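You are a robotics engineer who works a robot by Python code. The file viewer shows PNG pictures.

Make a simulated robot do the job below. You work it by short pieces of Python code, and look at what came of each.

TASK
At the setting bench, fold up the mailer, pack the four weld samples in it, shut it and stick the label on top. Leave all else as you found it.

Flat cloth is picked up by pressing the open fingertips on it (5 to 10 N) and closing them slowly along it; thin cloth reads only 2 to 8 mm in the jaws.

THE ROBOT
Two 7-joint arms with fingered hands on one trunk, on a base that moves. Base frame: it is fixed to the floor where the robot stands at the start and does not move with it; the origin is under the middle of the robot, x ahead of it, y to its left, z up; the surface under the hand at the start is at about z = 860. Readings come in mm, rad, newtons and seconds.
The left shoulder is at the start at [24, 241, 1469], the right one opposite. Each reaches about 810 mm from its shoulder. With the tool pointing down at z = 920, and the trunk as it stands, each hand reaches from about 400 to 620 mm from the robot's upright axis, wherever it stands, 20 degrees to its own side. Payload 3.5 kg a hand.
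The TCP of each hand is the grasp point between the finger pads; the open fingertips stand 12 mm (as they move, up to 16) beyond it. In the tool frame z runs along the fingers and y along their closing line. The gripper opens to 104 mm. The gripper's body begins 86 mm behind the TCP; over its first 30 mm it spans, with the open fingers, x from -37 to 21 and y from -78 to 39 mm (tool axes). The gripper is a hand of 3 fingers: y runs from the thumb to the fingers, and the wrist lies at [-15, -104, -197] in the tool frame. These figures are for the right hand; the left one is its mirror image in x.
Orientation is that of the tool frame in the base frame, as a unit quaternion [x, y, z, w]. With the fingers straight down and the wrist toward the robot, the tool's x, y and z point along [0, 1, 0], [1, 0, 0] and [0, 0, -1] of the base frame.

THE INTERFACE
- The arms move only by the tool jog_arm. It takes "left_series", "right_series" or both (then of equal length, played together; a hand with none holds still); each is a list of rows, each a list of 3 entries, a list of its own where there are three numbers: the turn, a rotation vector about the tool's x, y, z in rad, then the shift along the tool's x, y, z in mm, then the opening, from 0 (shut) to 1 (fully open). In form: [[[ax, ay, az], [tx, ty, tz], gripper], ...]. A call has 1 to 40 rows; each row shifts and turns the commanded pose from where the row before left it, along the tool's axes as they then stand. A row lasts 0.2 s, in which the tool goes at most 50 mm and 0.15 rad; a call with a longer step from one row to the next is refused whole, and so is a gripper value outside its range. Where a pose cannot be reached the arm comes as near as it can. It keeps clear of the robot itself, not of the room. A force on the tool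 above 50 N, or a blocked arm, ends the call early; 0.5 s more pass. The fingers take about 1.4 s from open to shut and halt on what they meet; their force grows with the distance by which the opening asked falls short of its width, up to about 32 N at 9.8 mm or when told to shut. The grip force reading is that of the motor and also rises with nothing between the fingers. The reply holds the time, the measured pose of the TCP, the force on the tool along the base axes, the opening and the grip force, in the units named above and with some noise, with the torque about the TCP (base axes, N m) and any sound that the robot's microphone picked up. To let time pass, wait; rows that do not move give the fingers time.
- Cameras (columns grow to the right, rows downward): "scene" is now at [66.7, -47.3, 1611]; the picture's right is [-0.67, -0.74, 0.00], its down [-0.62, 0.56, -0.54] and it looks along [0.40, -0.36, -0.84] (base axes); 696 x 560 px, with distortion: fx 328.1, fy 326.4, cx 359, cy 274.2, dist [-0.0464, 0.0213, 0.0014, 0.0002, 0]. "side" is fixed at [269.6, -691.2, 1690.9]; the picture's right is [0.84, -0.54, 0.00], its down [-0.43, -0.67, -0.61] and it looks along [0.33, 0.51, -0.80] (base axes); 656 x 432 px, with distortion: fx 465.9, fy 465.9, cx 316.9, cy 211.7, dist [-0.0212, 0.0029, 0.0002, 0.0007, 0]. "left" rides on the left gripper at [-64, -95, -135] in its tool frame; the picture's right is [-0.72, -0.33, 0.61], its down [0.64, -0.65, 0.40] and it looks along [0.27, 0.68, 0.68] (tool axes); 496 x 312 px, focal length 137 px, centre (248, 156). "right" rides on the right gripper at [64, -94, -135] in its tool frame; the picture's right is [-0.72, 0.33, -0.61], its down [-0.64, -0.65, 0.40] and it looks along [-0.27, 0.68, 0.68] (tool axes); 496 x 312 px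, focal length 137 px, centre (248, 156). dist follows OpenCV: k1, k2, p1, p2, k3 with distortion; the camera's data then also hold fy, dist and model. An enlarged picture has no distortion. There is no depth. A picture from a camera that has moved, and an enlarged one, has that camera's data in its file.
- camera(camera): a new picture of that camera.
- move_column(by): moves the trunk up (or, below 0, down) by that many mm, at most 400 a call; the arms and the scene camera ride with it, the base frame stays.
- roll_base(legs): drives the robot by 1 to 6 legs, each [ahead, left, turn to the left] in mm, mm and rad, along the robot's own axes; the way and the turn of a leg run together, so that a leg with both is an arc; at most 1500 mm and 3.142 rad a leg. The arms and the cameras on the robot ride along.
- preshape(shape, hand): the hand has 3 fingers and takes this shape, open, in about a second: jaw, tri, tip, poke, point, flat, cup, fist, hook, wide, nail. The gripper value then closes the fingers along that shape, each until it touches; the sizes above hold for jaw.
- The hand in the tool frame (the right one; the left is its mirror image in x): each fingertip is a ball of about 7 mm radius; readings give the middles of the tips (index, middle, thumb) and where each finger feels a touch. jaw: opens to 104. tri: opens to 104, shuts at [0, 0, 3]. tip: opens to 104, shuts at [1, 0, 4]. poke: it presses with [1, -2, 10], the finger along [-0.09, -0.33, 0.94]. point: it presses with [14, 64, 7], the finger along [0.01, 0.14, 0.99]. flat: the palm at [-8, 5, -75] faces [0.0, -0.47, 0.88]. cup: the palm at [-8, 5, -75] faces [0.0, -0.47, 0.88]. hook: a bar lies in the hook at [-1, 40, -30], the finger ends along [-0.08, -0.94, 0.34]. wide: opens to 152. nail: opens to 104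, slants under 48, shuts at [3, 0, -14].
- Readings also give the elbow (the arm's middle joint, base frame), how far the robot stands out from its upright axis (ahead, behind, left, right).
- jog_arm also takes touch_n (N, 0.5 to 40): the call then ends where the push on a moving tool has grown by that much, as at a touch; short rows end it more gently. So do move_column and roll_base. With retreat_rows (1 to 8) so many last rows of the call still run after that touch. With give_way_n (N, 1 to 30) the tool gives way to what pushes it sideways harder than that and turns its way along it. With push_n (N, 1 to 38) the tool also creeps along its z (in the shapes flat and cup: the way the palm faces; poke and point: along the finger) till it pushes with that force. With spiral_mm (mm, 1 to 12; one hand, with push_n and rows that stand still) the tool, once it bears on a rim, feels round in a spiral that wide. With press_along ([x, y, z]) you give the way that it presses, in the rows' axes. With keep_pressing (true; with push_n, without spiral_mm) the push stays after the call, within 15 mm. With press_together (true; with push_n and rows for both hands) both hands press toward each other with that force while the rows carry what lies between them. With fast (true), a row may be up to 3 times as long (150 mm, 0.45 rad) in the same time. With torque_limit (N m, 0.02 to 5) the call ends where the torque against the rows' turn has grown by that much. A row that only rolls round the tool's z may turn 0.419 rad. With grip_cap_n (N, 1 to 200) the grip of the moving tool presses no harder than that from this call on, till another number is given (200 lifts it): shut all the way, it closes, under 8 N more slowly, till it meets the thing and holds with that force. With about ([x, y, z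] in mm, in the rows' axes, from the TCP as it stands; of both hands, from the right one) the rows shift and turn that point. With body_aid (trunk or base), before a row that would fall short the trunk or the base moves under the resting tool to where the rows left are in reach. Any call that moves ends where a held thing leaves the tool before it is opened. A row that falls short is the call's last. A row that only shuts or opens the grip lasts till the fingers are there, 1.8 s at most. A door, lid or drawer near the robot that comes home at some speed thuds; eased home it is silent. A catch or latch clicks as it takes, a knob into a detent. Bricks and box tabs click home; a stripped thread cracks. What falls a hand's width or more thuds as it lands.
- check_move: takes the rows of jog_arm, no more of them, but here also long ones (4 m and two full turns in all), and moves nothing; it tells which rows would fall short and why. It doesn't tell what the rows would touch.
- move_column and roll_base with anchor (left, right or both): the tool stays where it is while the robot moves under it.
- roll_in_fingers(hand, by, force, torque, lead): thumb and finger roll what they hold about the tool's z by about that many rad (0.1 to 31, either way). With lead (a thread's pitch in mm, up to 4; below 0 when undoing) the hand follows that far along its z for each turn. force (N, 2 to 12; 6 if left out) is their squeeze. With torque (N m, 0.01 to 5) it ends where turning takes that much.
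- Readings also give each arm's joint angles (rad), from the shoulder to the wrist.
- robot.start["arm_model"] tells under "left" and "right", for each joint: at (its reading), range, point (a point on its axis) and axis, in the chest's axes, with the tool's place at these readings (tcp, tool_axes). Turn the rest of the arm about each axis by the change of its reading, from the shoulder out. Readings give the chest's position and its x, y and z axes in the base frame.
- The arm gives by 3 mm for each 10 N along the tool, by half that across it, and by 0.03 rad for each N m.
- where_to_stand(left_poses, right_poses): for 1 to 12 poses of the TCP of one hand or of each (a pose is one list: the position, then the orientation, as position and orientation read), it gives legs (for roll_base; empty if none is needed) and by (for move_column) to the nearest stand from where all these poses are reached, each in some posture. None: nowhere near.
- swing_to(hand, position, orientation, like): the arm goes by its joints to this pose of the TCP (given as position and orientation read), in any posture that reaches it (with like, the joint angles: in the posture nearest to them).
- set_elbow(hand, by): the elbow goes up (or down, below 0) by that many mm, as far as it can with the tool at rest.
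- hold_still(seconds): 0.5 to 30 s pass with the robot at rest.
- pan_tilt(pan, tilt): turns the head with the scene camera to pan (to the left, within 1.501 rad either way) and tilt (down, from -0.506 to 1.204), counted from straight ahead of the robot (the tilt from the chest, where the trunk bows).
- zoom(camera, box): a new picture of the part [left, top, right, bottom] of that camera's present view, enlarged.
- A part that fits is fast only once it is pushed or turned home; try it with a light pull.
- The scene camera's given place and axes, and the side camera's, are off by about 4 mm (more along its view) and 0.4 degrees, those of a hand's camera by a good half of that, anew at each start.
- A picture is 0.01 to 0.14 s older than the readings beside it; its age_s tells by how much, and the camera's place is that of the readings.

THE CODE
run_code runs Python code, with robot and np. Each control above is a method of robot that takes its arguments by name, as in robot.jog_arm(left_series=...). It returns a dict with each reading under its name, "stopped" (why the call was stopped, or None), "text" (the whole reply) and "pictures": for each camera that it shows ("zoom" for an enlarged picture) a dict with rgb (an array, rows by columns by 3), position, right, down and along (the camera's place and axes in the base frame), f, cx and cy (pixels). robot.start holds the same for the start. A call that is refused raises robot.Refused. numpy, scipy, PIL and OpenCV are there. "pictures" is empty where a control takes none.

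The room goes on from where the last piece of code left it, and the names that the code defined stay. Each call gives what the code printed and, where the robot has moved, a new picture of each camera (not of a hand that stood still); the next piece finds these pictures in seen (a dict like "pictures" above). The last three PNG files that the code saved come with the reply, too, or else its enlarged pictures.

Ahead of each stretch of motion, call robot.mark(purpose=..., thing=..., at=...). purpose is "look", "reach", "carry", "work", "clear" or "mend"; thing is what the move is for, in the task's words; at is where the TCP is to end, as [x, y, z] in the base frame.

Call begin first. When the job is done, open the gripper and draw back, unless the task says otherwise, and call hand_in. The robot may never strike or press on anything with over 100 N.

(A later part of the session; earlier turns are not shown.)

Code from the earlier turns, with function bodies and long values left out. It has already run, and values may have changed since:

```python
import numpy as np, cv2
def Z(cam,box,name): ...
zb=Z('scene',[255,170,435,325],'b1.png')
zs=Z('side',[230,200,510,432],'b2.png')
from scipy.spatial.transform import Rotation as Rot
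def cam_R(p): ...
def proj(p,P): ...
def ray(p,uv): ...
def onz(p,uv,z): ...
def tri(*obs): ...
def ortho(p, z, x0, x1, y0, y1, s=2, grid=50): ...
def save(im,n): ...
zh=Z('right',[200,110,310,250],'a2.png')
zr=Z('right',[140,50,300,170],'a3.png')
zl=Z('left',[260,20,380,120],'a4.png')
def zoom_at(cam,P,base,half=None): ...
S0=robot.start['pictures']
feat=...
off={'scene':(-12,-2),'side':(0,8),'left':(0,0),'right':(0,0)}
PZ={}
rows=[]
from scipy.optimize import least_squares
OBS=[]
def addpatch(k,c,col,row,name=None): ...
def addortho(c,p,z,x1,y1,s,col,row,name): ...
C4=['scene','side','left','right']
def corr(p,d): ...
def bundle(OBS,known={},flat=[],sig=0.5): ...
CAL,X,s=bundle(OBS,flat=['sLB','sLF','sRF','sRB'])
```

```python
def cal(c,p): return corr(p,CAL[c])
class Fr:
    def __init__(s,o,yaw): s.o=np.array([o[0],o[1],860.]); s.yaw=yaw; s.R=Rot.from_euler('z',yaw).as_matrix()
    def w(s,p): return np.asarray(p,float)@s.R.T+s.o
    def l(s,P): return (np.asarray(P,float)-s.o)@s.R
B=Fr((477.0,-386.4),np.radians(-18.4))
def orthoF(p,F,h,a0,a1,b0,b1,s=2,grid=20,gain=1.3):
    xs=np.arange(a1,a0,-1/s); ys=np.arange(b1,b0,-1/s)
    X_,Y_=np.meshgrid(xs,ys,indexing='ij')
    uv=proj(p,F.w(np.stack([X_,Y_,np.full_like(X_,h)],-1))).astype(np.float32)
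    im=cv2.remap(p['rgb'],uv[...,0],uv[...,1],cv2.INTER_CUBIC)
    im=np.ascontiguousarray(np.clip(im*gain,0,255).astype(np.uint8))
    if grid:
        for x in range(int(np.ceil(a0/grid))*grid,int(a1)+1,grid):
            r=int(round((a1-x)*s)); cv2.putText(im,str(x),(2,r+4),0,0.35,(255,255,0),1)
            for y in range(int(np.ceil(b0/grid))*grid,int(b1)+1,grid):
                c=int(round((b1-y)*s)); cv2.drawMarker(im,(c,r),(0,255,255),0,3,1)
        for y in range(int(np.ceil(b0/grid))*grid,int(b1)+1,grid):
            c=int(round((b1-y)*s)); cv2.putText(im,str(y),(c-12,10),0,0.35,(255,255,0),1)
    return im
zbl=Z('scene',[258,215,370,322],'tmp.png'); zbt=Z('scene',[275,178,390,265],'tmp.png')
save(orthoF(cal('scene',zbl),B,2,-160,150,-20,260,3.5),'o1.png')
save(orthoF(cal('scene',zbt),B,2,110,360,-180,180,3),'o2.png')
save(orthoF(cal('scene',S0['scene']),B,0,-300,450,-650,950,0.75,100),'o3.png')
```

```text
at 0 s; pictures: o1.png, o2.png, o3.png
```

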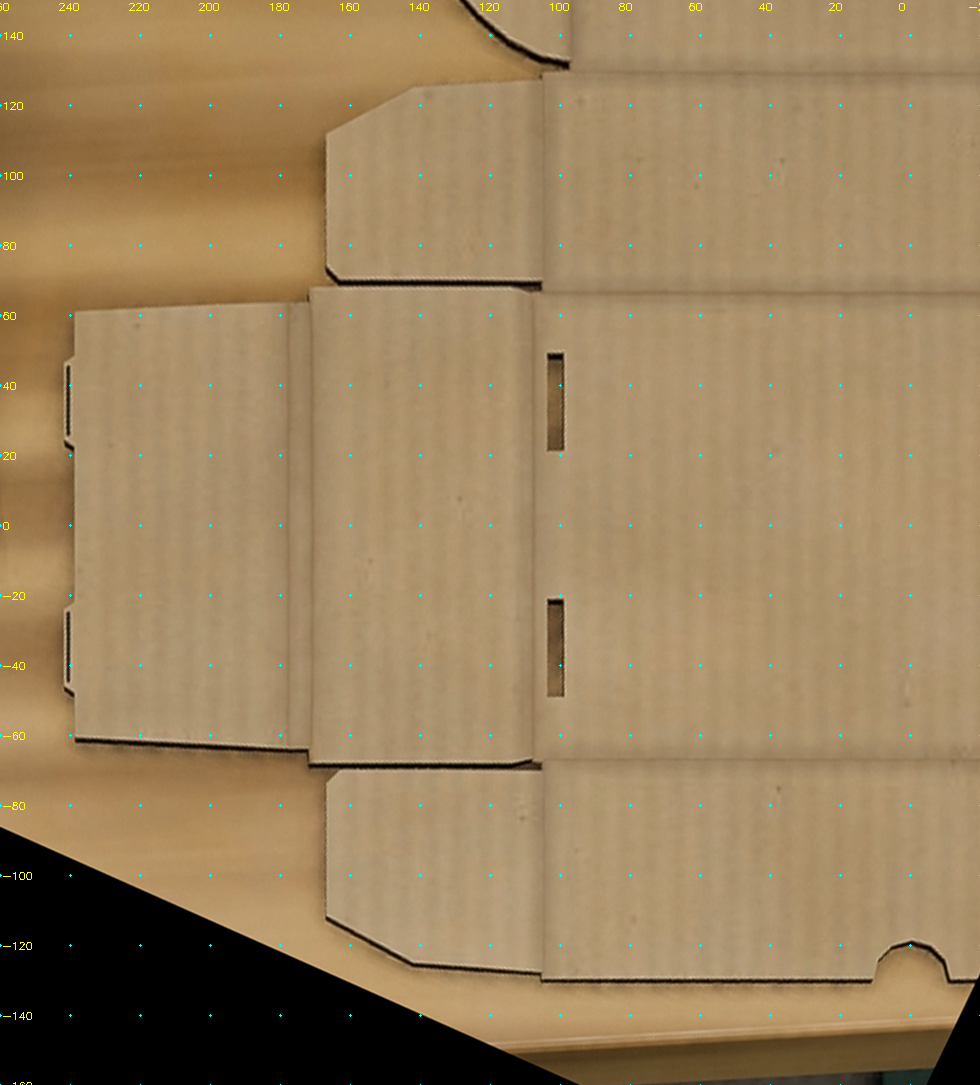

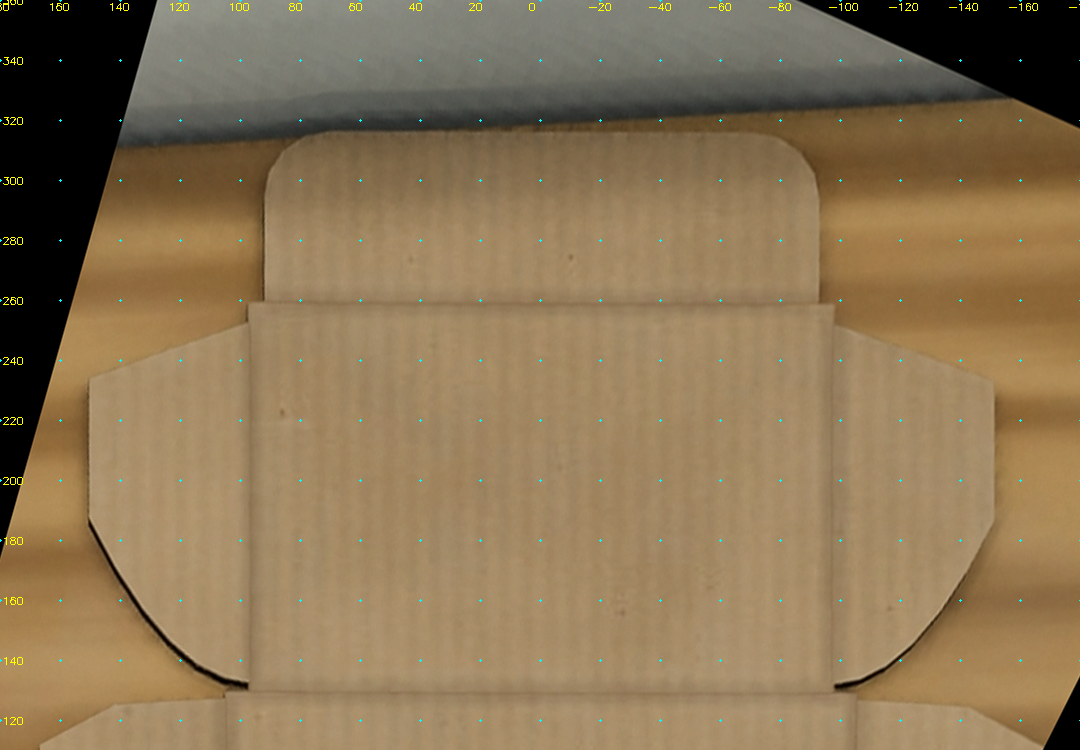

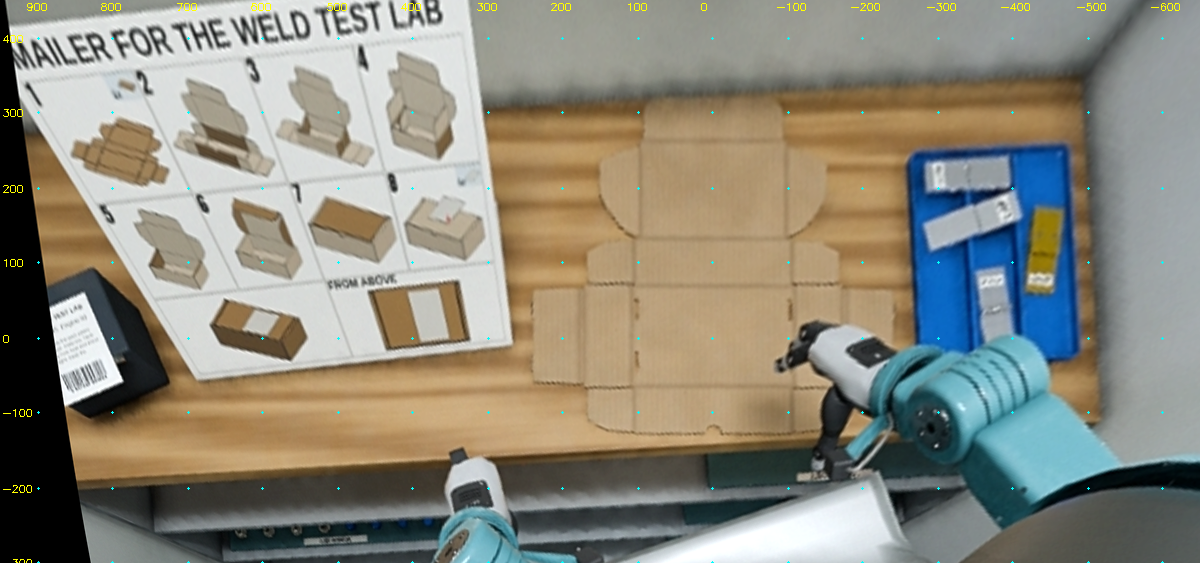

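```python
sc=cal('scene',S0['scene']); sd=cal('side',S0['side']); rc=cal('right',S0['right']); lc=cal('left',S0['left'])
print('corner',B.l(onz(sc,(442,148),860)))
print('floor/wall right cam',B.l(onz(rc,(176,311),0)),B.l(onz(rc,(200,273),0)))
print('floor/wall left cam',B.l(onz(lc,(273,311),0)),B.l(onz(lc,(262,240),0)))
# card corners
print('card BR',B.l(tri((sc,(261,300)),(sd,(284,212)))[0]),'TR',B.l(tri((sc,(208,189)),(sd,(352,104)))[0]),'BL',B.l(tri((sc,(91,378)),(sd,(235,96)))[0]))
AM=robot.start['arm_model']
def fk(side,q,full=False):
    m=AM[side]; R=np.eye(3); t=np.zeros(3); pts=[]; axs=[]
    for i in range(7):
        p=np.array(m['point'][i]); a=np.array(m['axis'][i]); a=a/np.linalg.norm(a)
        pts.append(R@p+t); axs.append(R@a)
        Ri=Rot.from_rotvec(a*(q[i]-m['at'][i])).as_matrix()
        t=R@(p-Ri@p)+t; R=R@Ri
    P=R@np.array(m['tcp'])+t; T=R@np.array(m['tool_axes']).T
    return (P,T,np.array(pts),np.array(axs)) if full else (P,T)
for s_ in ['left','right']:
    P,T,pts,axs=fk(s_,np.zeros(7),True); print(s_,P,'\n',pts,'\n',axs,'\n',T)
def Rt(yaw=0,pitch=0,roll=0,F=None):
    # tool down, y ahead; yaw: y turned to the left; pitch: fingers tilt toward +y; roll about y
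    F=F or B
    R0=np.array([[0,1,0],[1,0,0],[0,0,-1.]]).T
    return F.R@Rot.from_euler('z',yaw,degrees=True).as_matrix()@R0@Rot.from_euler('x',-pitch,degrees=True).as_matrix()@Rot.from_euler('y',roll,degrees=True).as_matrix()
def pose(p,R): return list(np.round(B.w(p),1))+list(Rot.from_matrix(R).as_quat())
print(Rt(0,20,0,Fr((0,0),0)))
r=robot.where_to_stand(left_poses=[pose([-10,60,12],Rt(-50)),pose([-50,215,5],Rt(-60,10))],right_poses=[pose([225,-110,5],Rt(0,-8)),pose([-60,-110,170],Rt(0,0)),pose([-110,-50,5],Rt(0,10)),pose([-50,-215,5],Rt(60,10))])
print(r['text'])
```

```text
corner [ 342.269  -498.9116    0.    ]
floor/wall right cam [-292.5564 -541.1038 -860.    ] [-105.7986 -517.7243 -860.    ]
floor/wall left cam [-709.5978  889.3427 -860.    ] [-305.9671  909.1808 -860.    ]
card BR [-11.4092 270.0023  -0.9   ] TR [133.6192 280.4126 266.3   ] BL [-58.3084 680.5895  11.1   ]
left [ -15.3438  225.4799 -800.4286] 
 [[  20.      173.5       0.    ]
 [  20.      240.5       0.    ]
 [  19.9518  240.4957  -90.4729]
 [  48.6737  240.5291 -301.6126]
 [  19.966   240.5457 -390.6688]
 [  19.9807  240.5223 -580.0419]
 [  19.9957  240.5712 -635.0866]] 
 [[ 0.     -1.      0.    ]
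 [ 1.      0.      0.    ]
 [ 0.     -0.      1.    ]
 [ 0.     -1.     -0.    ]
 [ 0.0001  0.      1.    ]
 [-0.0001 -1.      0.0001]
 [ 0.0001  0.0001  1.    ]] 
 [[ 0.      0.7986 -0.6019]
 [ 1.     -0.0001 -0.    ]
 [-0.0001 -0.6019 -0.7986]]
right [ -15.2379 -225.3572 -800.3871] 
 [[  20.     -173.5       0.    ]
 [  20.     -240.5       0.    ]
 [  19.9688 -240.5342  -90.5356]
 [  48.766  -240.5432 -301.6286]
 [  20.08   -240.5666 -390.7382]
 [  20.0162 -240.5157 -580.0474]
 [  20.0102 -240.5091 -635.0311]] 
 [[ 0.     -1.      0.    ]
 [-1.      0.     -0.0001]
 [ 0.     -0.     -1.    ]
 [-0.0001 -1.      0.    ]
 [ 0.      0.     -1.    ]
 [ 0.     -1.     -0.    ]
 [ 0.0002  0.     -1.    ]] 
 [[-0.0001  0.7987 -0.6018]
 [ 1.      0.0001 -0.    ]
 [ 0.0001 -0.6018 -0.7987]]
[[ 0.      0.9397  0.342 ]
 [ 1.      0.      0.    ]
 [ 0.      0.342  -0.9397]]
legs: [[-75.0, -300.0, 0.0]]
by: -500.0
at 0 s; pictures: scene, side
```

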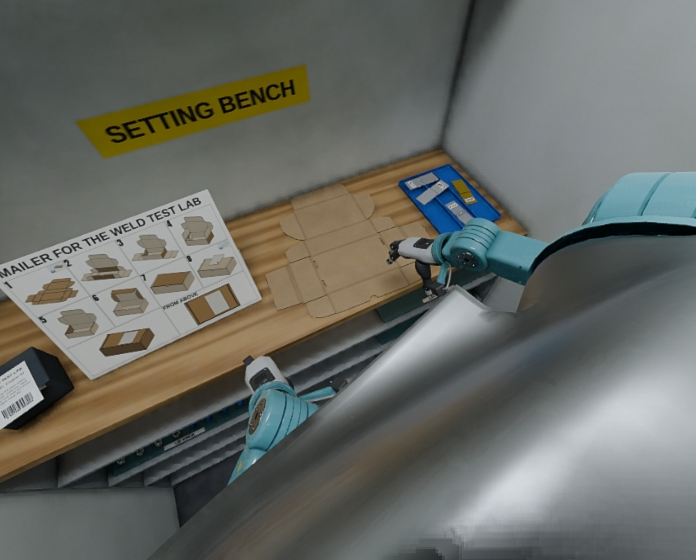

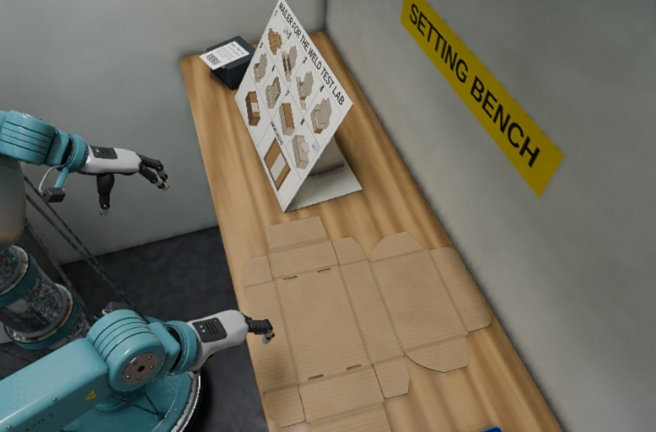

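```python
import time
from scipy.spatial.transform import Slerp
ST=dict(robot.start); G={'left':1.0,'right':1.0}; LOG=[]
def upd(r):
    for k,v in r.items():
        if k not in('pictures',): ST[k]=v
    LOG.append({k:v for k,v in r.items() if k!='pictures'}); return r
def cur(side): return np.array(ST[side+'_position'],float),Rot.from_quat(ST[side+'_orientation']).as_matrix()
def ang(R1,R2): return np.linalg.norm(Rot.from_matrix(R1.T@R2).as_rotvec())
def torows(p,R,path):
    rows=[]
    for P,Q,g in path:
        rows.append([[float(x) for x in Rot.from_matrix(R.T@Q).as_rotvec()],[float(x) for x in R.T@(P-p)],float(np.clip(g,0,1))]); p,R=P,Q
    return rows
def dense(start,wps,blend=0.35):
    # start,wps: (P world,R,g); returns finely sampled path with rounded corners
    K=[start]+list(wps); out=[]
    def it(A,Bq,t): return (A[0]*(1-t)+Bq[0]*t, A[1]@Rot.from_rotvec(t*Rot.from_matrix(A[1].T@Bq[1]).as_rotvec()).as_matrix(), A[2]*(1-t)+Bq[2]*t)
    prev=K[0]
    for i in range(1,len(K)):
        if i<len(K)-1 and blend>0:
            l0=np.linalg.norm(K[i][0]-K[i-1][0])+1e-6; l1=np.linalg.norm(K[i+1][0]-K[i][0])+1e-6; d=blend*min(l0,l1)
            A=it(K[i],K[i-1],d/l0); C=it(K[i],K[i+1],d/l1)
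            out+=[it(prev,A,t) for t in np.linspace(0,1,30)]
            out+=[it(it(A,K[i],t),it(K[i],C,t),t) for t in np.linspace(0,1,16)]; prev=C
        else: out+=[it(prev,K[i],t) for t in np.linspace(0,1,30)]; prev=K[i]
    return out
def cost(D,v,w): return np.r_[0,np.cumsum([max(np.linalg.norm(b[0]-a[0])/v,ang(a[1],b[1])/w,abs(b[2]-a[2])/0.14,1e-9) for a,b in zip(D,D[1:])])]
def sample(D,c,n,ease=True):
    if ease and n>=4:
        wv=np.ones(n); wv[0]=wv[-1]=0.45
        if n>=7: wv[1]=wv[-2]=0.85
    else: wv=np.ones(n)
    s=np.cumsum(wv)/wv.sum()*c[-1]; out=[]
    for x in s:
        j=min(np.searchsorted(c,x),len(D)-1); j=max(j,1); t=np.clip((x-c[j-1])/(c[j]-c[j-1]),0,1); A,Bq=D[j-1],D[j]
        out.append((A[0]*(1-t)+Bq[0]*t, A[1]@Rot.from_rotvec(t*Rot.from_matrix(A[1].T@Bq[1]).as_rotvec()).as_matrix(), A[2]*(1-t)+Bq[2]*t))
    return out
def plan(left=None,right=None,v=35,w=0.11,blend=0.35,hold=0,F=None):
    F=F or B; Ds={}
    for s_,wp in(('left',left),('right',right)):
        if wp is None: continue
        p,R=cur(s_); g=G[s_]; W=[]
        for x in wp:
            g=x[2] if len(x)>2 and x[2] is not None else g
            W.append((F.w(x[0]),x[1] if x[1] is not None else (W[-1][1] if W else R),g))
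        D=dense((p,R,G[s_]),W,blend); Ds[s_]=(D,cost(D,v,w))
    m=max(c[-1] for D,c in Ds.values()); n=int(np.ceil(m+(1.4 if m>2.5 else 0))); n=max(n,1)
    P={s_:sample(D,c,n) for s_,(D,c) in Ds.items()}
    for s_ in P: P[s_]+= [P[s_][-1]]*hold
    return P
def show(r=None,F=None):
    F=F or B
    if r is not None and r.get('stopped'): print('STOPPED:',r['stopped'])
    if r is not None:
        for l in r['text'].split('\n'):
            if any(w in l.lower() for w in('sound','click','thud','touch','short','heard','mean')): print('  ',l)
    for s_ in('left','right'):
        p,R=cur(s_); print(s_,F.l(p).round(1),'F',(np.array(ST[s_+'_wrist_force'])@F.R).round(1),'w',ST[s_+'_gripper_width'],'gf',ST[s_+'_grip_force'],'elb',F.l(ST[s_+'_elbow']).round(0),'q',np.round(ST[s_+'_joint angles'],2))
def run(P,check=False,**kw):
    n=len(next(iter(P.values()))); r=None
    args={s_+'_series':torows(*cur(s_),P[s_]) for s_ in P}
    if check:
        print(n,'rows;',robot.check_move(**{k:v[:40] for k,v in args.items()})['text']); return
    for i in range(0,n,40):
        r=upd(robot.jog_arm(**{k:v[i:i+40] for k,v in args.items()},**kw))
        for s_ in P: G[s_]=P[s_][min(i+39,n-1)][2]
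        if r['stopped']: break
    return r
def go(left=None,right=None,v=35,w=0.11,blend=0.35,hold=0,check=False,F=None,**kw):
    r=run(plan(left,right,v,w,blend,hold,F),check,**kw)
    if not check: show(r,F)
    return r
def mark(purpose,thing,at,F=None): robot.mark(purpose=purpose,thing=thing,at=[float(x) for x in np.round((F or B).w(at),0)])
def ik(side,P,R,chest,CR,q0,iters=60):
    Pc=(P-chest)@CR; Rc=CR.T@R; q=np.array(q0,float); lim=np.array(AM[side]['range'])
    for _ in range(iters):
        p,T,pts,axs=fk(side,q,True)
        e=np.r_[(Pc-p)/200,Rot.from_matrix(Rc@T.T).as_rotvec()]
        if np.linalg.norm(e)<1e-4: break
        J=np.vstack([np.cross(axs,p-pts).T/200,axs.T])
        dq=J.T@np.linalg.solve(J@J.T+1e-3*np.eye(6),e); dq*=min(1,0.3/np.abs(dq).max())
        q=np.clip(q+dq,lim[:,0]+.02,lim[:,1]-.02)
    return q,np.linalg.norm(e)*200,pts@CR.T+chest
def Rl(yaw,lean_a=0,lean_b=0,pitch=0,roll=0,F=None):
    # tool as Rt, then wrist leaned toward the robot by lean_a and toward the left by lean_b
    F=F or B
    return F.R@Rot.from_euler('y',-lean_a,degrees=True).as_matrix()@Rot.from_euler('x',-lean_b,degrees=True).as_matrix()@F.R.T@Rt(yaw,pitch,roll,F)
for dz in(200,300):
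  chest=B.w([-460,10,609-dz]); print(dz)
  for s_,p,R in[('right',[228,-110,5],Rt(0,-6)),('right',[-60,-110,170],Rt(0,0)),('right',[-110,-50,5],Rt(0,10)),('right',[-30,-215,5],Rt(60,10)),('right',[0,-215,5],Rt(90,10)),('left',[-70,30,12],Rl(-60,25)),('left',[0,150,30],Rl(0,0,45)),('right',[215,-340,15],Rt(0,0))]:
    q,e,pts=ik(s_,B.w(p),R,chest,B.R,[0,0.4,0,1.6,0,-0.7,0]); print(s_,p,round(e,1),q.round(2),'elbow',B.l(pts[3]).round(0),'wrist',B.l(pts[5]).round(0))
```

```text
200
right [228, -110, 5] 42.3 [ 1.21 -0.16 -0.12  0.07 -0.08 -0.73  0.26] elbow [-166. -183.  289.] wrist [ 102. -135.  223.]
right [-60, -110, 170] 3.0 [ 0.33 -0.18 -0.32  2.27 -0.28 -1.99  0.13] elbow [-319. -169.  138.] wrist [-164. -125.  367.]
right [-110, -50, 5] 0.0 [-0.34 -0.26 -0.44  2.09 -0.59 -1.06  0.26] elbow [-512. -140.  129.] wrist [-247.  -65.  181.]
right [-30, -215, 5] 0.0 [ 0.32  0.8  -0.54  1.65  1.41 -0.91 -0.83] elbow [-347. -437.  207.] wrist [ -85. -341.  181.]
right [0, -215, 5] 0.0 [ 0.71  0.63 -0.73  1.11  1.7  -1.34 -1.49] elbow [-258. -392.  229.] wrist [  15. -352.  181.]
left [-70, 30, 12] 0.0 [ 0.11  0.29 -0.71  1.99  0.21 -0.94 -0.37] elbow [-387.  318.  119.] wrist [-189.  128.  174.]
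left [0, 150, 30] 0.0 [ 0.1   0.18 -0.    1.72  0.84 -1.1   0.22] elbow [-381.  303.  116.] wrist [-104.  300.  159.]
right [215, -340, 15] 19.4 [ 1.2   0.21 -0.48  0.05  0.73 -0.62 -0.31] elbow [-171. -301.  289.] wrist [  95. -343.  213.]
300
right [228, -110, 5] 19.0 [ 1.23 -0.15 -0.16  0.35 -0.02 -1.05  0.23] elbow [-144. -175.  280.] wrist [ 124. -129.  214.]
right [-60, -110, 170] 105.6 [ 0.63 -0.38 -0.14  2.28 -0.69 -1.99 -0.32] elbow [-252. -114.  101.] wrist [-162. -143.  365.]
right [-110, -50, 5] 0.0 [-0.16 -0.24 -0.58  2.32 -0.6  -1.48  0.22] elbow [-463. -142.   20.] wrist [-247.  -65.  181.]
right [-30, -215, 5] 0.0 [ 0.37  0.83 -0.37  1.86  1.38 -1.15 -0.6 ] elbow [-338. -447.  123.] wrist [ -85. -341.  181.]
right [0, -215, 5] 0.0 [ 0.77  0.71 -0.62  1.35  1.7  -1.47 -1.24] elbow [-256. -413.  152.] wrist [  15. -352.  181.]
left [-70, 30, 12] 0.0 [ 0.25  0.25 -0.67  2.22  0.27 -1.3  -0.31] elbow [-346.  307.   27.] wrist [-189.  128.  174.]
left [0, 150, 30] 0.0 [ 0.21  0.16  0.05  1.96  0.77 -1.39  0.43] elbow [-350.  300.   24.] wrist [-104.  300.  159.]
right [215, -340, 15] 0.0 [ 1.12  0.28 -0.17  0.57  0.37 -1.05 -0.16] elbow [-165. -308.  207.] wrist [ 111. -355.  212.]
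at 0 s; pictures: none, as the robot has not moved
```

```python
W0=Fr((0,0),0)
for x in(600,640,670,700,730,760,800,850):
    rows=torows(*cur('right'),[(np.array([x,-226,865.]),Rt(0,0,0,W0),1)])
    print(x,robot.check_move(right_series=rows)['text'])
print(np.round(Rl(0,20,0,F=W0)[:,2],2),np.round(Rl(0,0,20,F=W0)[:,2],2))
```

```text
600 right hand would fall short: row 1 (row 1: the arm is stretched; short by 49.0 mm and 0.0 rad; the last pose is in reach with the trunk moved by -150.0 mm; with body_aid the robot looks for a place from which the rows are in reach)
right fingertips at the last pose, as now bent (base frame): [[658.0, -220.0, 862.0], [659.0, -237.0, 861.0], [541.0, -226.0, 863.0]]
640 right hand would fall short: row 1 (row 1: the arm is stretched; short by 86.0 mm and 0.0 rad; the last pose is in reach with the trunk moved by -200.0 mm; with body_aid the robot looks for a place from which the rows are in reach)
right fingertips at the last pose, as now bent (base frame): [[698.0, -220.0, 862.0], [699.0, -237.0, 861.0], [581.0, -226.0, 863.0]]
670 right hand would fall short: row 1 (row 1: the arm is stretched; short by 114.0 mm and 0.0 rad; the last pose is in reach with the trunk moved by -250.0 mm; with body_aid the robot looks for a place from which the rows are in reach)
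right fingertips at the last pose, as now bent (base frame): [[728.0, -220.0, 862.0], [729.0, -237.0, 861.0], [611.0, -226.0, 863.0]]
700 right hand would fall short: row 1 (row 1: the arm is stretched; short by 142.0 mm and 0.0 rad; the last pose is in reach with the trunk moved by -300.0 mm; with body_aid the robot looks for a place from which the rows are in reach)
right fingertips at the last pose, as now bent (base frame): [[758.0, -220.0, 862.0], [759.0, -237.0, 861.0], [641.0, -226.0, 863.0]]
730 right hand would fall short: row 1 (row 1: the arm is stretched; short by 169.0 mm and 0.0 rad; the last pose is in reach with the trunk moved by -350.0 mm; with body_aid the robot looks for a place from which the rows are in reach)
right fingertips at the last pose, as now bent (base frame): [[788.0, -220.0, 862.0], [789.0, -237.0, 861.0], [671.0, -226.0, 863.0]]
760 right hand would fall short: row 1 (row 1: the arm is stretched; short by 197.0 mm and 0.0 rad; the last pose is in reach with the trunk moved by -400.0 mm; with body_aid the robot looks for a place from which the rows are in reach)
right fingertips at the last pose, as now bent (base frame): [[818.0, -220.0, 862.0], [819.0, -237.0, 861.0], [701.0, -226.0, 863.0]]
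800 right hand would fall short: row 1 (row 1: the arm is stretched; short by 235.0 mm and 0.0 rad; the last pose is in reach with the trunk moved by -400.0 mm; with body_aid the robot looks for a place from which the rows are in reach)
right fingertips at the last pose, as now bent (base frame): [[858.0, -220.0, 862.0], [859.0, -237.0, 861.0], [741.0, -226.0, 863.0]]
850 right hand would fall short: row 1 (row 1: the arm is stretched; short by 283.0 mm and 0.0 rad; the last pose is in reach with the trunk moved by -550.0 mm; with body_aid the robot looks for a place from which the rows are in reach)
right fingertips at the last pose, as now bent (base frame): [[908.0, -220.0, 862.0], [909.0, -237.0, 861.0], [791.0, -226.0, 863.0]]
[ 0.34  0.   -0.94] [ 0.   -0.34 -0.94]
at 0 s; pictures: scene, side
```

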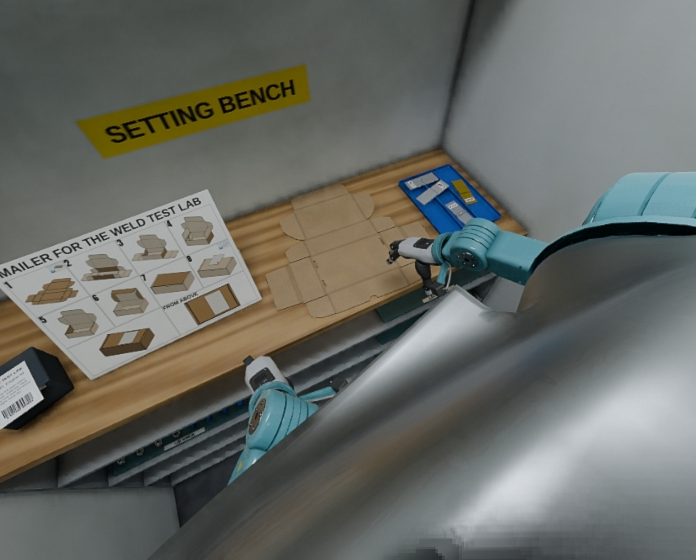

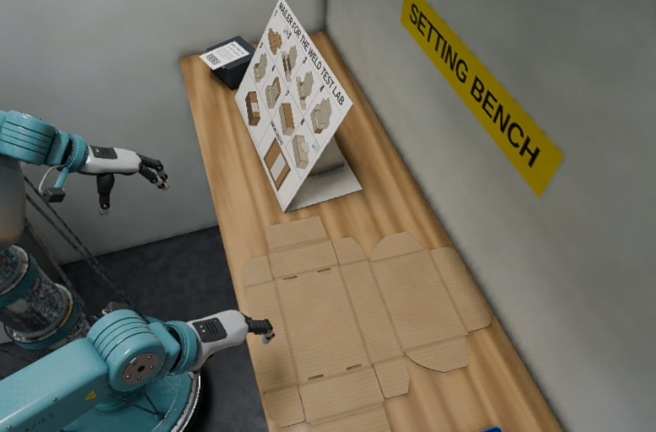

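```python
mark('reach','mailer',[400,-230,125],W0)
r=upd(robot.preshape(shape='nail',hand='right')); print(r['right_fingertips'],r['right_gripper_width'])
r=go(right=[([400,-230,125],Rt(0,0,0,W0),0.44)],F=W0,hold=1)
print(r['text'])
```

```text
[[2.4, 58.2, 2.8], [-8.8, -2.6, -41.9], [-0.4, -58.7, 0.9]] 98.5
left [282.8 -32.3 136.9] F [-0.4  0.  -1.5] w 103.4 gf 0.1 elb [ 45. 230. 306.] q [ 0.04  0.04 -1.08  1.8  -0.52 -1.46  1.06]
right [ 399.7 -231.5  126.9] F [-0.1  0.  -0.8] w 39.4 gf 0.0 elb [  28. -330.  321.] q [-0.07  0.32 -0.26  1.85  0.07 -1.07  0.38]
time_s: 3.2
left_position: [282.8, -32.3, 996.9]
left_orientation: [0.707, 0.707, 0.0, 0.0]
left_wrist_force: [-0.4, 0.0, -1.5]
left_wrist_torque: [0.0, 0.0, -0.02]
left_gripper_width: 103.4
left_grip_force: 0.1
left_shape: jaw
left_fingertips: [[-6.2, 58.5, 2.9], [11.5, 59.5, 4.1], [0.3, -59.3, 2.3]]
left_joint angles: [0.042, 0.045, -1.079, 1.796, -0.515, -1.456, 1.065]
left_elbow: [45.3, 230.2, 1166.5]
right_position: [399.7, -231.5, 986.9]
right_orientation: [0.707, 0.707, -0.001, 0.001]
right_wrist_force: [-0.1, 0.0, -0.8]
right_wrist_torque: [0.01, 0.0, 0.0]
right_gripper_width: 39.4
right_grip_force: 0.0
right_shape: nail
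right_fingertips: [[2.4, 25.5, -14.0], [-9.1, -2.9, -49.4], [1.6, -26.1, -13.6]]
right_joint angles: [-0.07, 0.325, -0.26, 1.854, 0.068, -1.073, 0.375]
right_elbow: [27.9, -330.2, 1181.1]
right joints allow a turn about the tool's z of: [0.698, -3.665]
trunk travel left (down, up): [-563.0, 191.0]
robot x, y, heading: [0.1, 2.4, 0.001]
stands out: [466.0, 240.0, 306.0, 395.0]
chest position: [3.0, 0.2, 1468.8]
chest axes: [[1.0, 0.0, -0.0098], [0.0, 1.0, 0.0], [0.0098, 0.0, 1.0]]
head pan, tilt: [-0.737, 0.998]
at 3 s; pictures: scene, right, side
```

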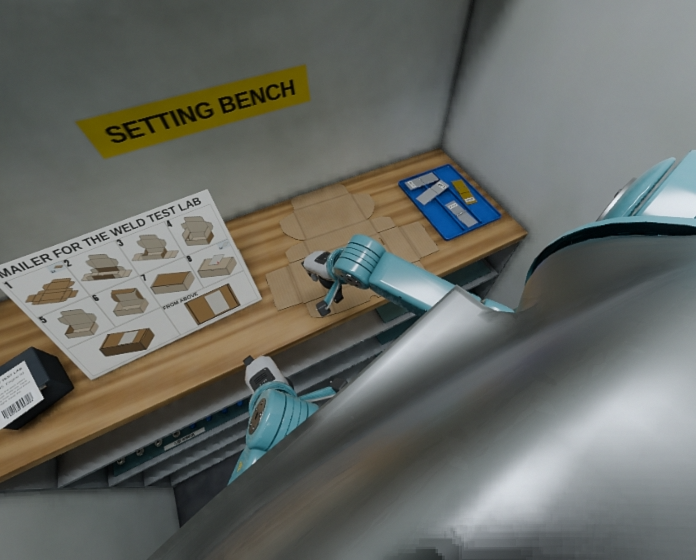

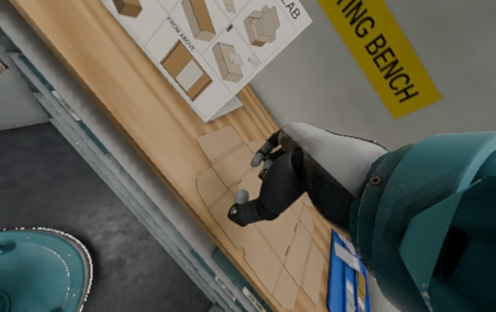

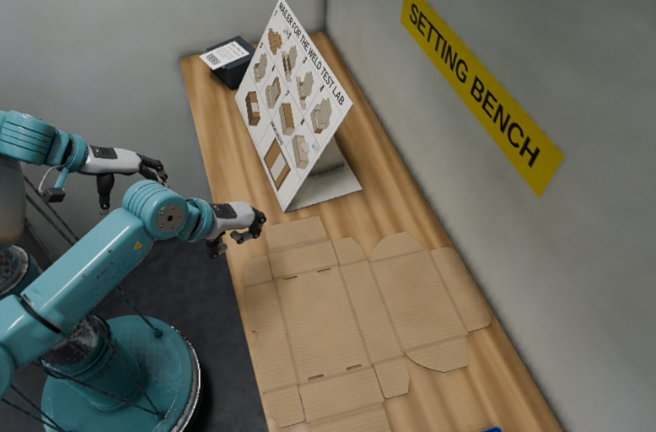

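```python
S1=dict(seen); p1,R1=cur('right')
n1=Z('side',[195,195,290,265],'a1.png'); n2=Z('right',[210,140,310,235],'a2.png')
n3=zoom_at('left',p1+R1@[0,0,-14],S0['left'],42); save(n3['rgb'],'a3.png')
tr_sc=robot.zoom(camera='scene',box=[392,155,508,248])['pictures']['zoom']
tr_r=robot.zoom(camera='right',box=[305,222,400,312])['pictures']['zoom']
for nm,p in(('side',cal('side',n1)),('right',cal('right',n2)),('left',cal('left',n3))):
    print(nm,[proj(p,p1+R1@np.array(t)).round(0) for t in ST['right_fingertips']])
```

```text
side [array([363., 239.]), array([275., 241.]), array([201., 324.])]
right [array([232.,  77.]), array([303., 120.]), array([187., 186.])]
left [array([178., 154.]), array([259., -50.]), array([327., 167.])]
at 3 s; pictures: a1.png, a2.png, a3.png
```

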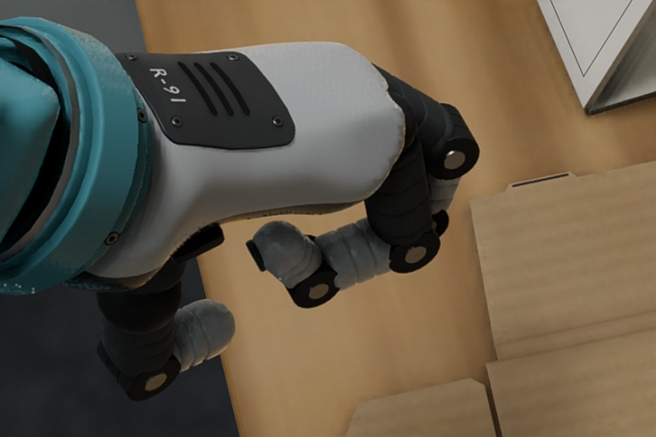

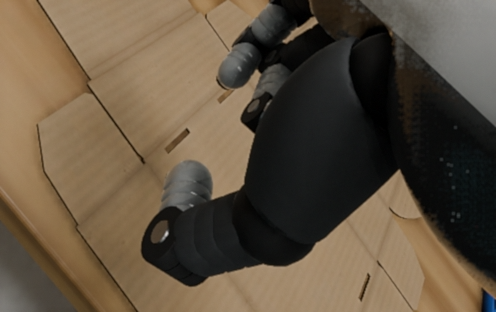

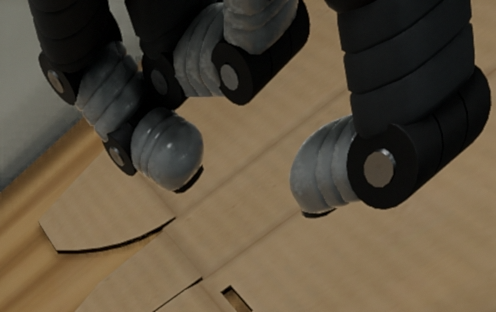

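```python
a_,b_,c_=cal('side',n1),cal('right',n2),cal('left',n3)
def tl(X): return (R1.T@(X-p1)).round(1)
def onplane(p,uv,P0,n):
    d=ray(p,uv); return p['position']+d*((P0-p['position'])@n)/(d@n)
for nm,ob in {'index ball':((b_,(234,73)),(c_,(169,155))),'thumb ball':((b_,(191,181)),(c_,(324,180)),(a_,(208,326))),'index nail mid':((b_,(221,86)),(c_,(191,181)))}.items():
    X_,res=tri(*ob); print(nm,tl(X_),res)
ex=R1[:,0]
print('thumb joint', tl(onplane(a_,(155,382),p1+ex*(1.6-8.5),ex)), tl(onplane(b_,(159,232),p1+ex*(1.6+8.5),ex)),tl(onplane(c_,(379,168),p1+ex*(1.6+8.5),ex)))
print('index dip', tl(onplane(c_,(117,156),p1+ex*(2.4+8),ex)),'pip',tl(onplane(c_,(55,82),p1+ex*(4+9),ex)))
print('middle ball,dip,pip,nail ends',[tl(onplane(a_,uv,p1+ex*x,ex)) for uv,x in(((277,246),-9),((319,291),-17),((416,255),-19),((247,243),-12),((261,271),-12))])
from PIL import ImageEnhance
big=cv2.resize(np.clip(n3['rgb'][90:240,90:400]*1.8,0,255).astype(np.uint8),None,fx=3,fy=3,interpolation=cv2.INTER_CUBIC); save(big,'a3.png')
big=cv2.resize(np.clip(n1['rgb'][190:330,220:400]*1.8,0,255).astype(np.uint8),None,fx=4,fy=4,interpolation=cv2.INTER_CUBIC); save(big,'a1.png')
```

```text
index ball [  2.4  28.7 -13.7] [0.4 0.4]
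thumb ball [  1.2 -24.1 -11.4] [1.6 1.3 0.6]
index nail mid [ 0.7 26.3 -4.8] [0.1 0.1]
thumb joint [ -6.9 -45.  -11.1] [ 10.1 -49.4 -25.3] [ 10.1 -51.7 -22.7]
index dip [ 10.4  38.9 -19.6] pip [ 13.   50.9 -41.5]
middle ball,dip,pip,nail ends [array([ -9. ,  -2.6, -46.7]), array([-17. ,   3.6, -29.5]), array([-19. ,  32.6, -26.4]), array([-12. , -11.2, -58.6]), array([-12. ,  -9.4, -43.8])]
at 3 s; pictures: a3.png, a1.png
```

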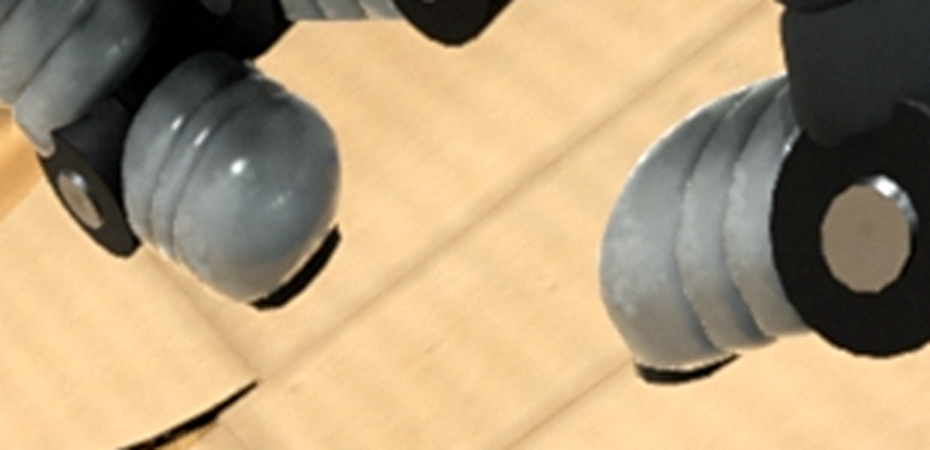

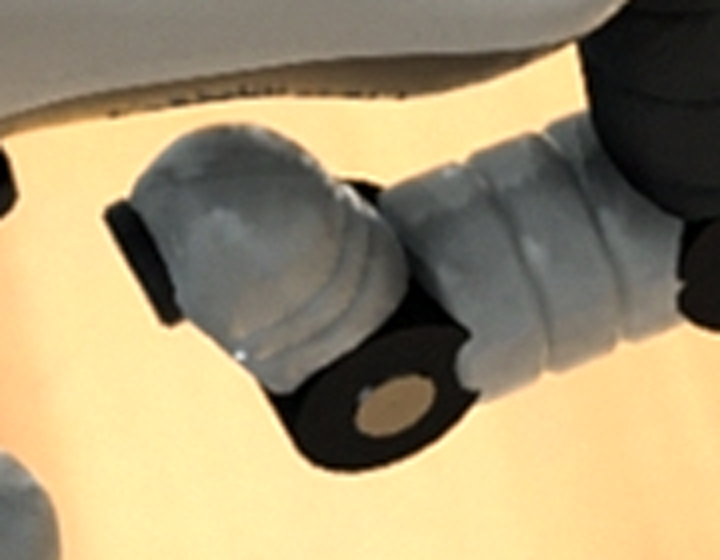

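```python
def leg_to(P,head):
    x,y,h=ST['robot x, y, heading']; d=np.array(P[:2])-[x,y]; th=head-h
    c,s=np.cos(-h-th/2),np.sin(-h-th/2); k=np.sinc(th/2/np.pi)
    return [float((c*d[0]-s*d[1])/k),float((s*d[0]+c*d[1])/k),float(th)]
L=leg_to(B.w([-460,0,0]),B.yaw); print(L)
mark('reach','mailer',[-60,-231,127])
r=upd(robot.roll_base(legs=[L])); show(r); print(B.l(list(ST['robot x, y, heading'][:2])+[860]),ST['robot x, y, heading'],ST['stands out'])
r=upd(robot.pan_tilt(pan=0.0,tilt=0.95))
```

```text
[79.06884154743321, -235.0603572696827, -0.32214058236695664]
left [-175.7  -34.1  137.1] F [ 0.1 -0.3  0.4] w 103.4 gf 0.1 elb [-364.  246.  314.] q [ 0.22  0.12 -1.26  1.8  -0.38 -1.54  1.25]
right [ -57.9 -232.   125.4] F [-0.4  0.1  0. ] w 44.4 gf 0.1 elb [-432. -330.  319.] q [-0.07  0.32 -0.26  1.85  0.07 -1.08  0.38]
[-459.0377   -2.3131    0.    ] [40.7, -243.7, -0.319] [468.0, 240.0, 311.0, 395.0]
at 8 s; pictures: scene, right, left, side
```

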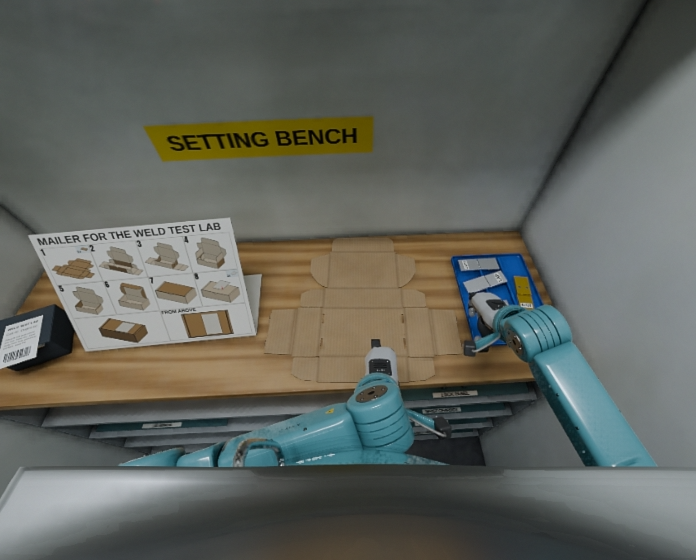

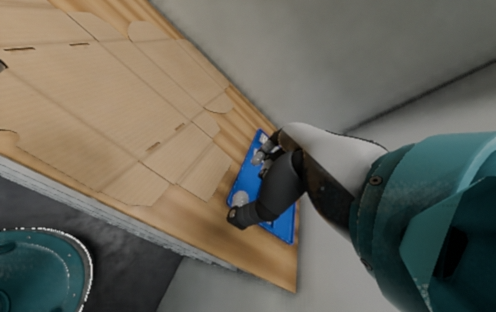

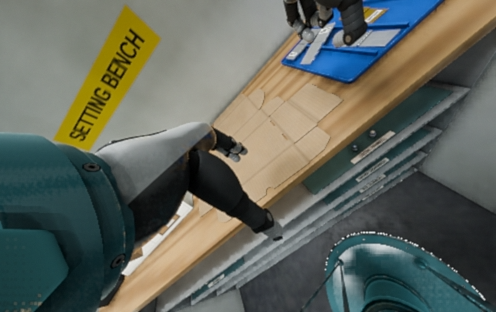

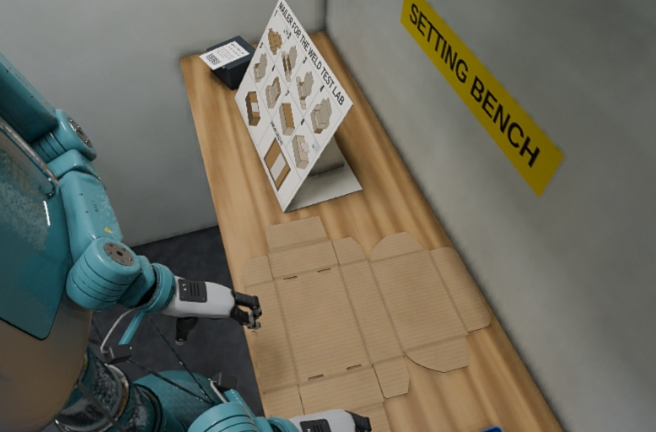

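```python
print(ST['right_fingertips'],ST['right_gripper_width'])
def hinge(p,ax,deg):
    T=np.eye(4); R=Rot.from_rotvec(np.array(ax,float)*np.radians(deg)).as_matrix(); T[:3,:3]=R; p=np.array(p,float); T[:3,3]=p-R@p; return T
ANG0=dict(f=0,k=0,lid=0,tuck=0,**{n+s:0 for n in('ef','ek','o','s','i','d') for s in 'LR'})
def boxT(A):
    T={'base':np.eye(4)}
    T['f']=hinge([-66.5,0,1],[0,1,0],A['f']); T['k']=hinge([66.5,0,1],[0,-1,0],A['k'])
    T['lid']=T['k']@hinge([129.3,0,1],[0,-1,0],A['lid']); T['tuck']=T['lid']@hinge([259,0,1],[0,-1,0],A['tuck'])
    for s,m in(('L',1),('R',-1)):
        ax=[m,0,0]
        T['ef'+s]=T['f']@hinge([0,m*104.5,1],ax,A['ef'+s]); T['ek'+s]=T['k']@hinge([0,m*104.5,1],ax,A['ek'+s])
        T['o'+s]=hinge([0,m*107.5,1],ax,A['o'+s]); T['s'+s]=T['o'+s]@hinge([0,m*171.5,1],ax,A['s'+s]); T['i'+s]=T['s'+s]@hinge([0,m*177.7,1],ax,A['i'+s])
        T['d'+s]=T['lid']@hinge([0,m*97,1],ax,A['d'+s])
    return T
POLY={'base':[(-66.5,-107.5),(-66.5,107.5),(66.5,107.5),(66.5,-107.5)],
 'f':[(-66.5,-104.5),(-66.5,104.5),(-129.5,104.5),(-129.5,11),(-122,7.5),(-119,0),(-122,-7.5),(-129.5,-11),(-129.5,-104.5)],
 'k':[(66.5,-104.5),(66.5,104.5),(129.3,104.5),(129.3,-104.5)],'lid':[(129.3,-97),(129.3,97),(259,97),(259,-97)],
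 'tuck':[(259,-92),(259,92),(296,92),(305,89),(313,81),(316.5,70),(316.5,-70),(313,-81),(305,-89),(296,-92)]}
for s,m in(('L',1),('R',-1)):
    e=[(70,104.5),(70,163),(74,166.7),(112,166.7),(125,141.5),(127.3,104.5)]
    POLY['ek'+s]=[(a,m*b) for a,b in e]; POLY['ef'+s]=[(-a,m*b) for a,b in e]
    POLY['o'+s]=[(a,m*b) for a,b in[(-67,107.5),(-68,171.5),(68,171.5),(67,107.5)]]
    POLY['s'+s]=[(a,m*b) for a,b in[(-63.7,171.5),(-63.5,177.7),(63.5,177.7),(63.7,171.5)]]
    POLY['i'+s]=[(a,m*b) for a,b in[(-63.5,177.7),(-61,238.7),(-48,238.7),(-46,241.7),(-24,241.7),(-22,238.7),(22,238.7),(24,241.7),(46,241.7),(48,238.7),(61,238.7),(63.5,177.7)]]
    POLY['d'+s]=[(a,m*b) for a,b in[(132,97),(133.5,105),(138,114),(146,123),(158,133),(172,142),(187,150.5),(234,150.5),(252.5,97)]]
SLOTS=[[(sa*21,m*99),(sa*49,m*99),(sa*49,m*103.7),(sa*21,m*103.7)] for sa in(1,-1) for m in(1,-1)]
def bp(T,pts,h=1.): 
    P=np.array([[a,b,h,1] for a,b in pts]); return (P@T.T)[:,:3]
def overlay(p,A,F=None,gain=1.3,h=1.,only=None,scale=1):
    F=F or B; im=np.ascontiguousarray(np.clip(p['rgb']*gain,0,255).astype(np.uint8)); T=boxT(A)
    if scale!=1: im=cv2.resize(im,None,fx=scale,fy=scale,interpolation=cv2.INTER_CUBIC)
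    for k,pl in list(POLY.items())+[('base',s) for s in SLOTS]:
        if only and k not in only: continue
        uv=(proj(p,F.w(bp(T[k],pl,h)))+0.5)*scale-0.5
        cv2.polylines(im,[np.round(uv*16).astype(np.int32)],True,(0,255,255),1,cv2.LINE_AA,4)
    return im
def look(cam,P,half,F=None):
    # enlarged, calibrated view about box-frame point P, half-width in mm
    F=F or B; base=robot.camera(camera=cam)['pictures'][cam]; Pw=F.w(P); q=cal(cam,base)
    uv=proj(q,Pw); H,W=base['rgb'].shape[:2]; d=(Pw-q['position'])@q['along']
    w=min(max(half*base['f']/d,W/12.),W/2.); h=w*H/W
    l=np.clip(uv[0]-w,0,W-2*w); t=np.clip(uv[1]-h,0,H-2*h)
    p=robot.zoom(camera=cam,box=[int(l),int(t),min(W,int(l+2*w+.99)),min(H,int(t+2*h+.99))])['pictures']['zoom']
    q=cal(cam,p); q['raw']={a:b for a,b in p.items() if a!='rgb'}; q['cam']=cam; return q
v1=look('scene',[80,0,0],270); v2=look('right',[0,-130,0],140); v3=look('left',[60,-160,0],200)
save(overlay(v1,ANG0,h=2,scale=1.5),'a1.png'); save(overlay(v2,ANG0,h=2,scale=2),'a2.png'); save(overlay(v3,ANG0,h=2,scale=2),'a3.png')
```

```text
[[0.9, 29.9, -13.3], [-8.4, -4.2, -46.3], [0.7, -31.0, -13.5]] 44.4
at 8 s; pictures: a1.png, a2.png, a3.png
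```

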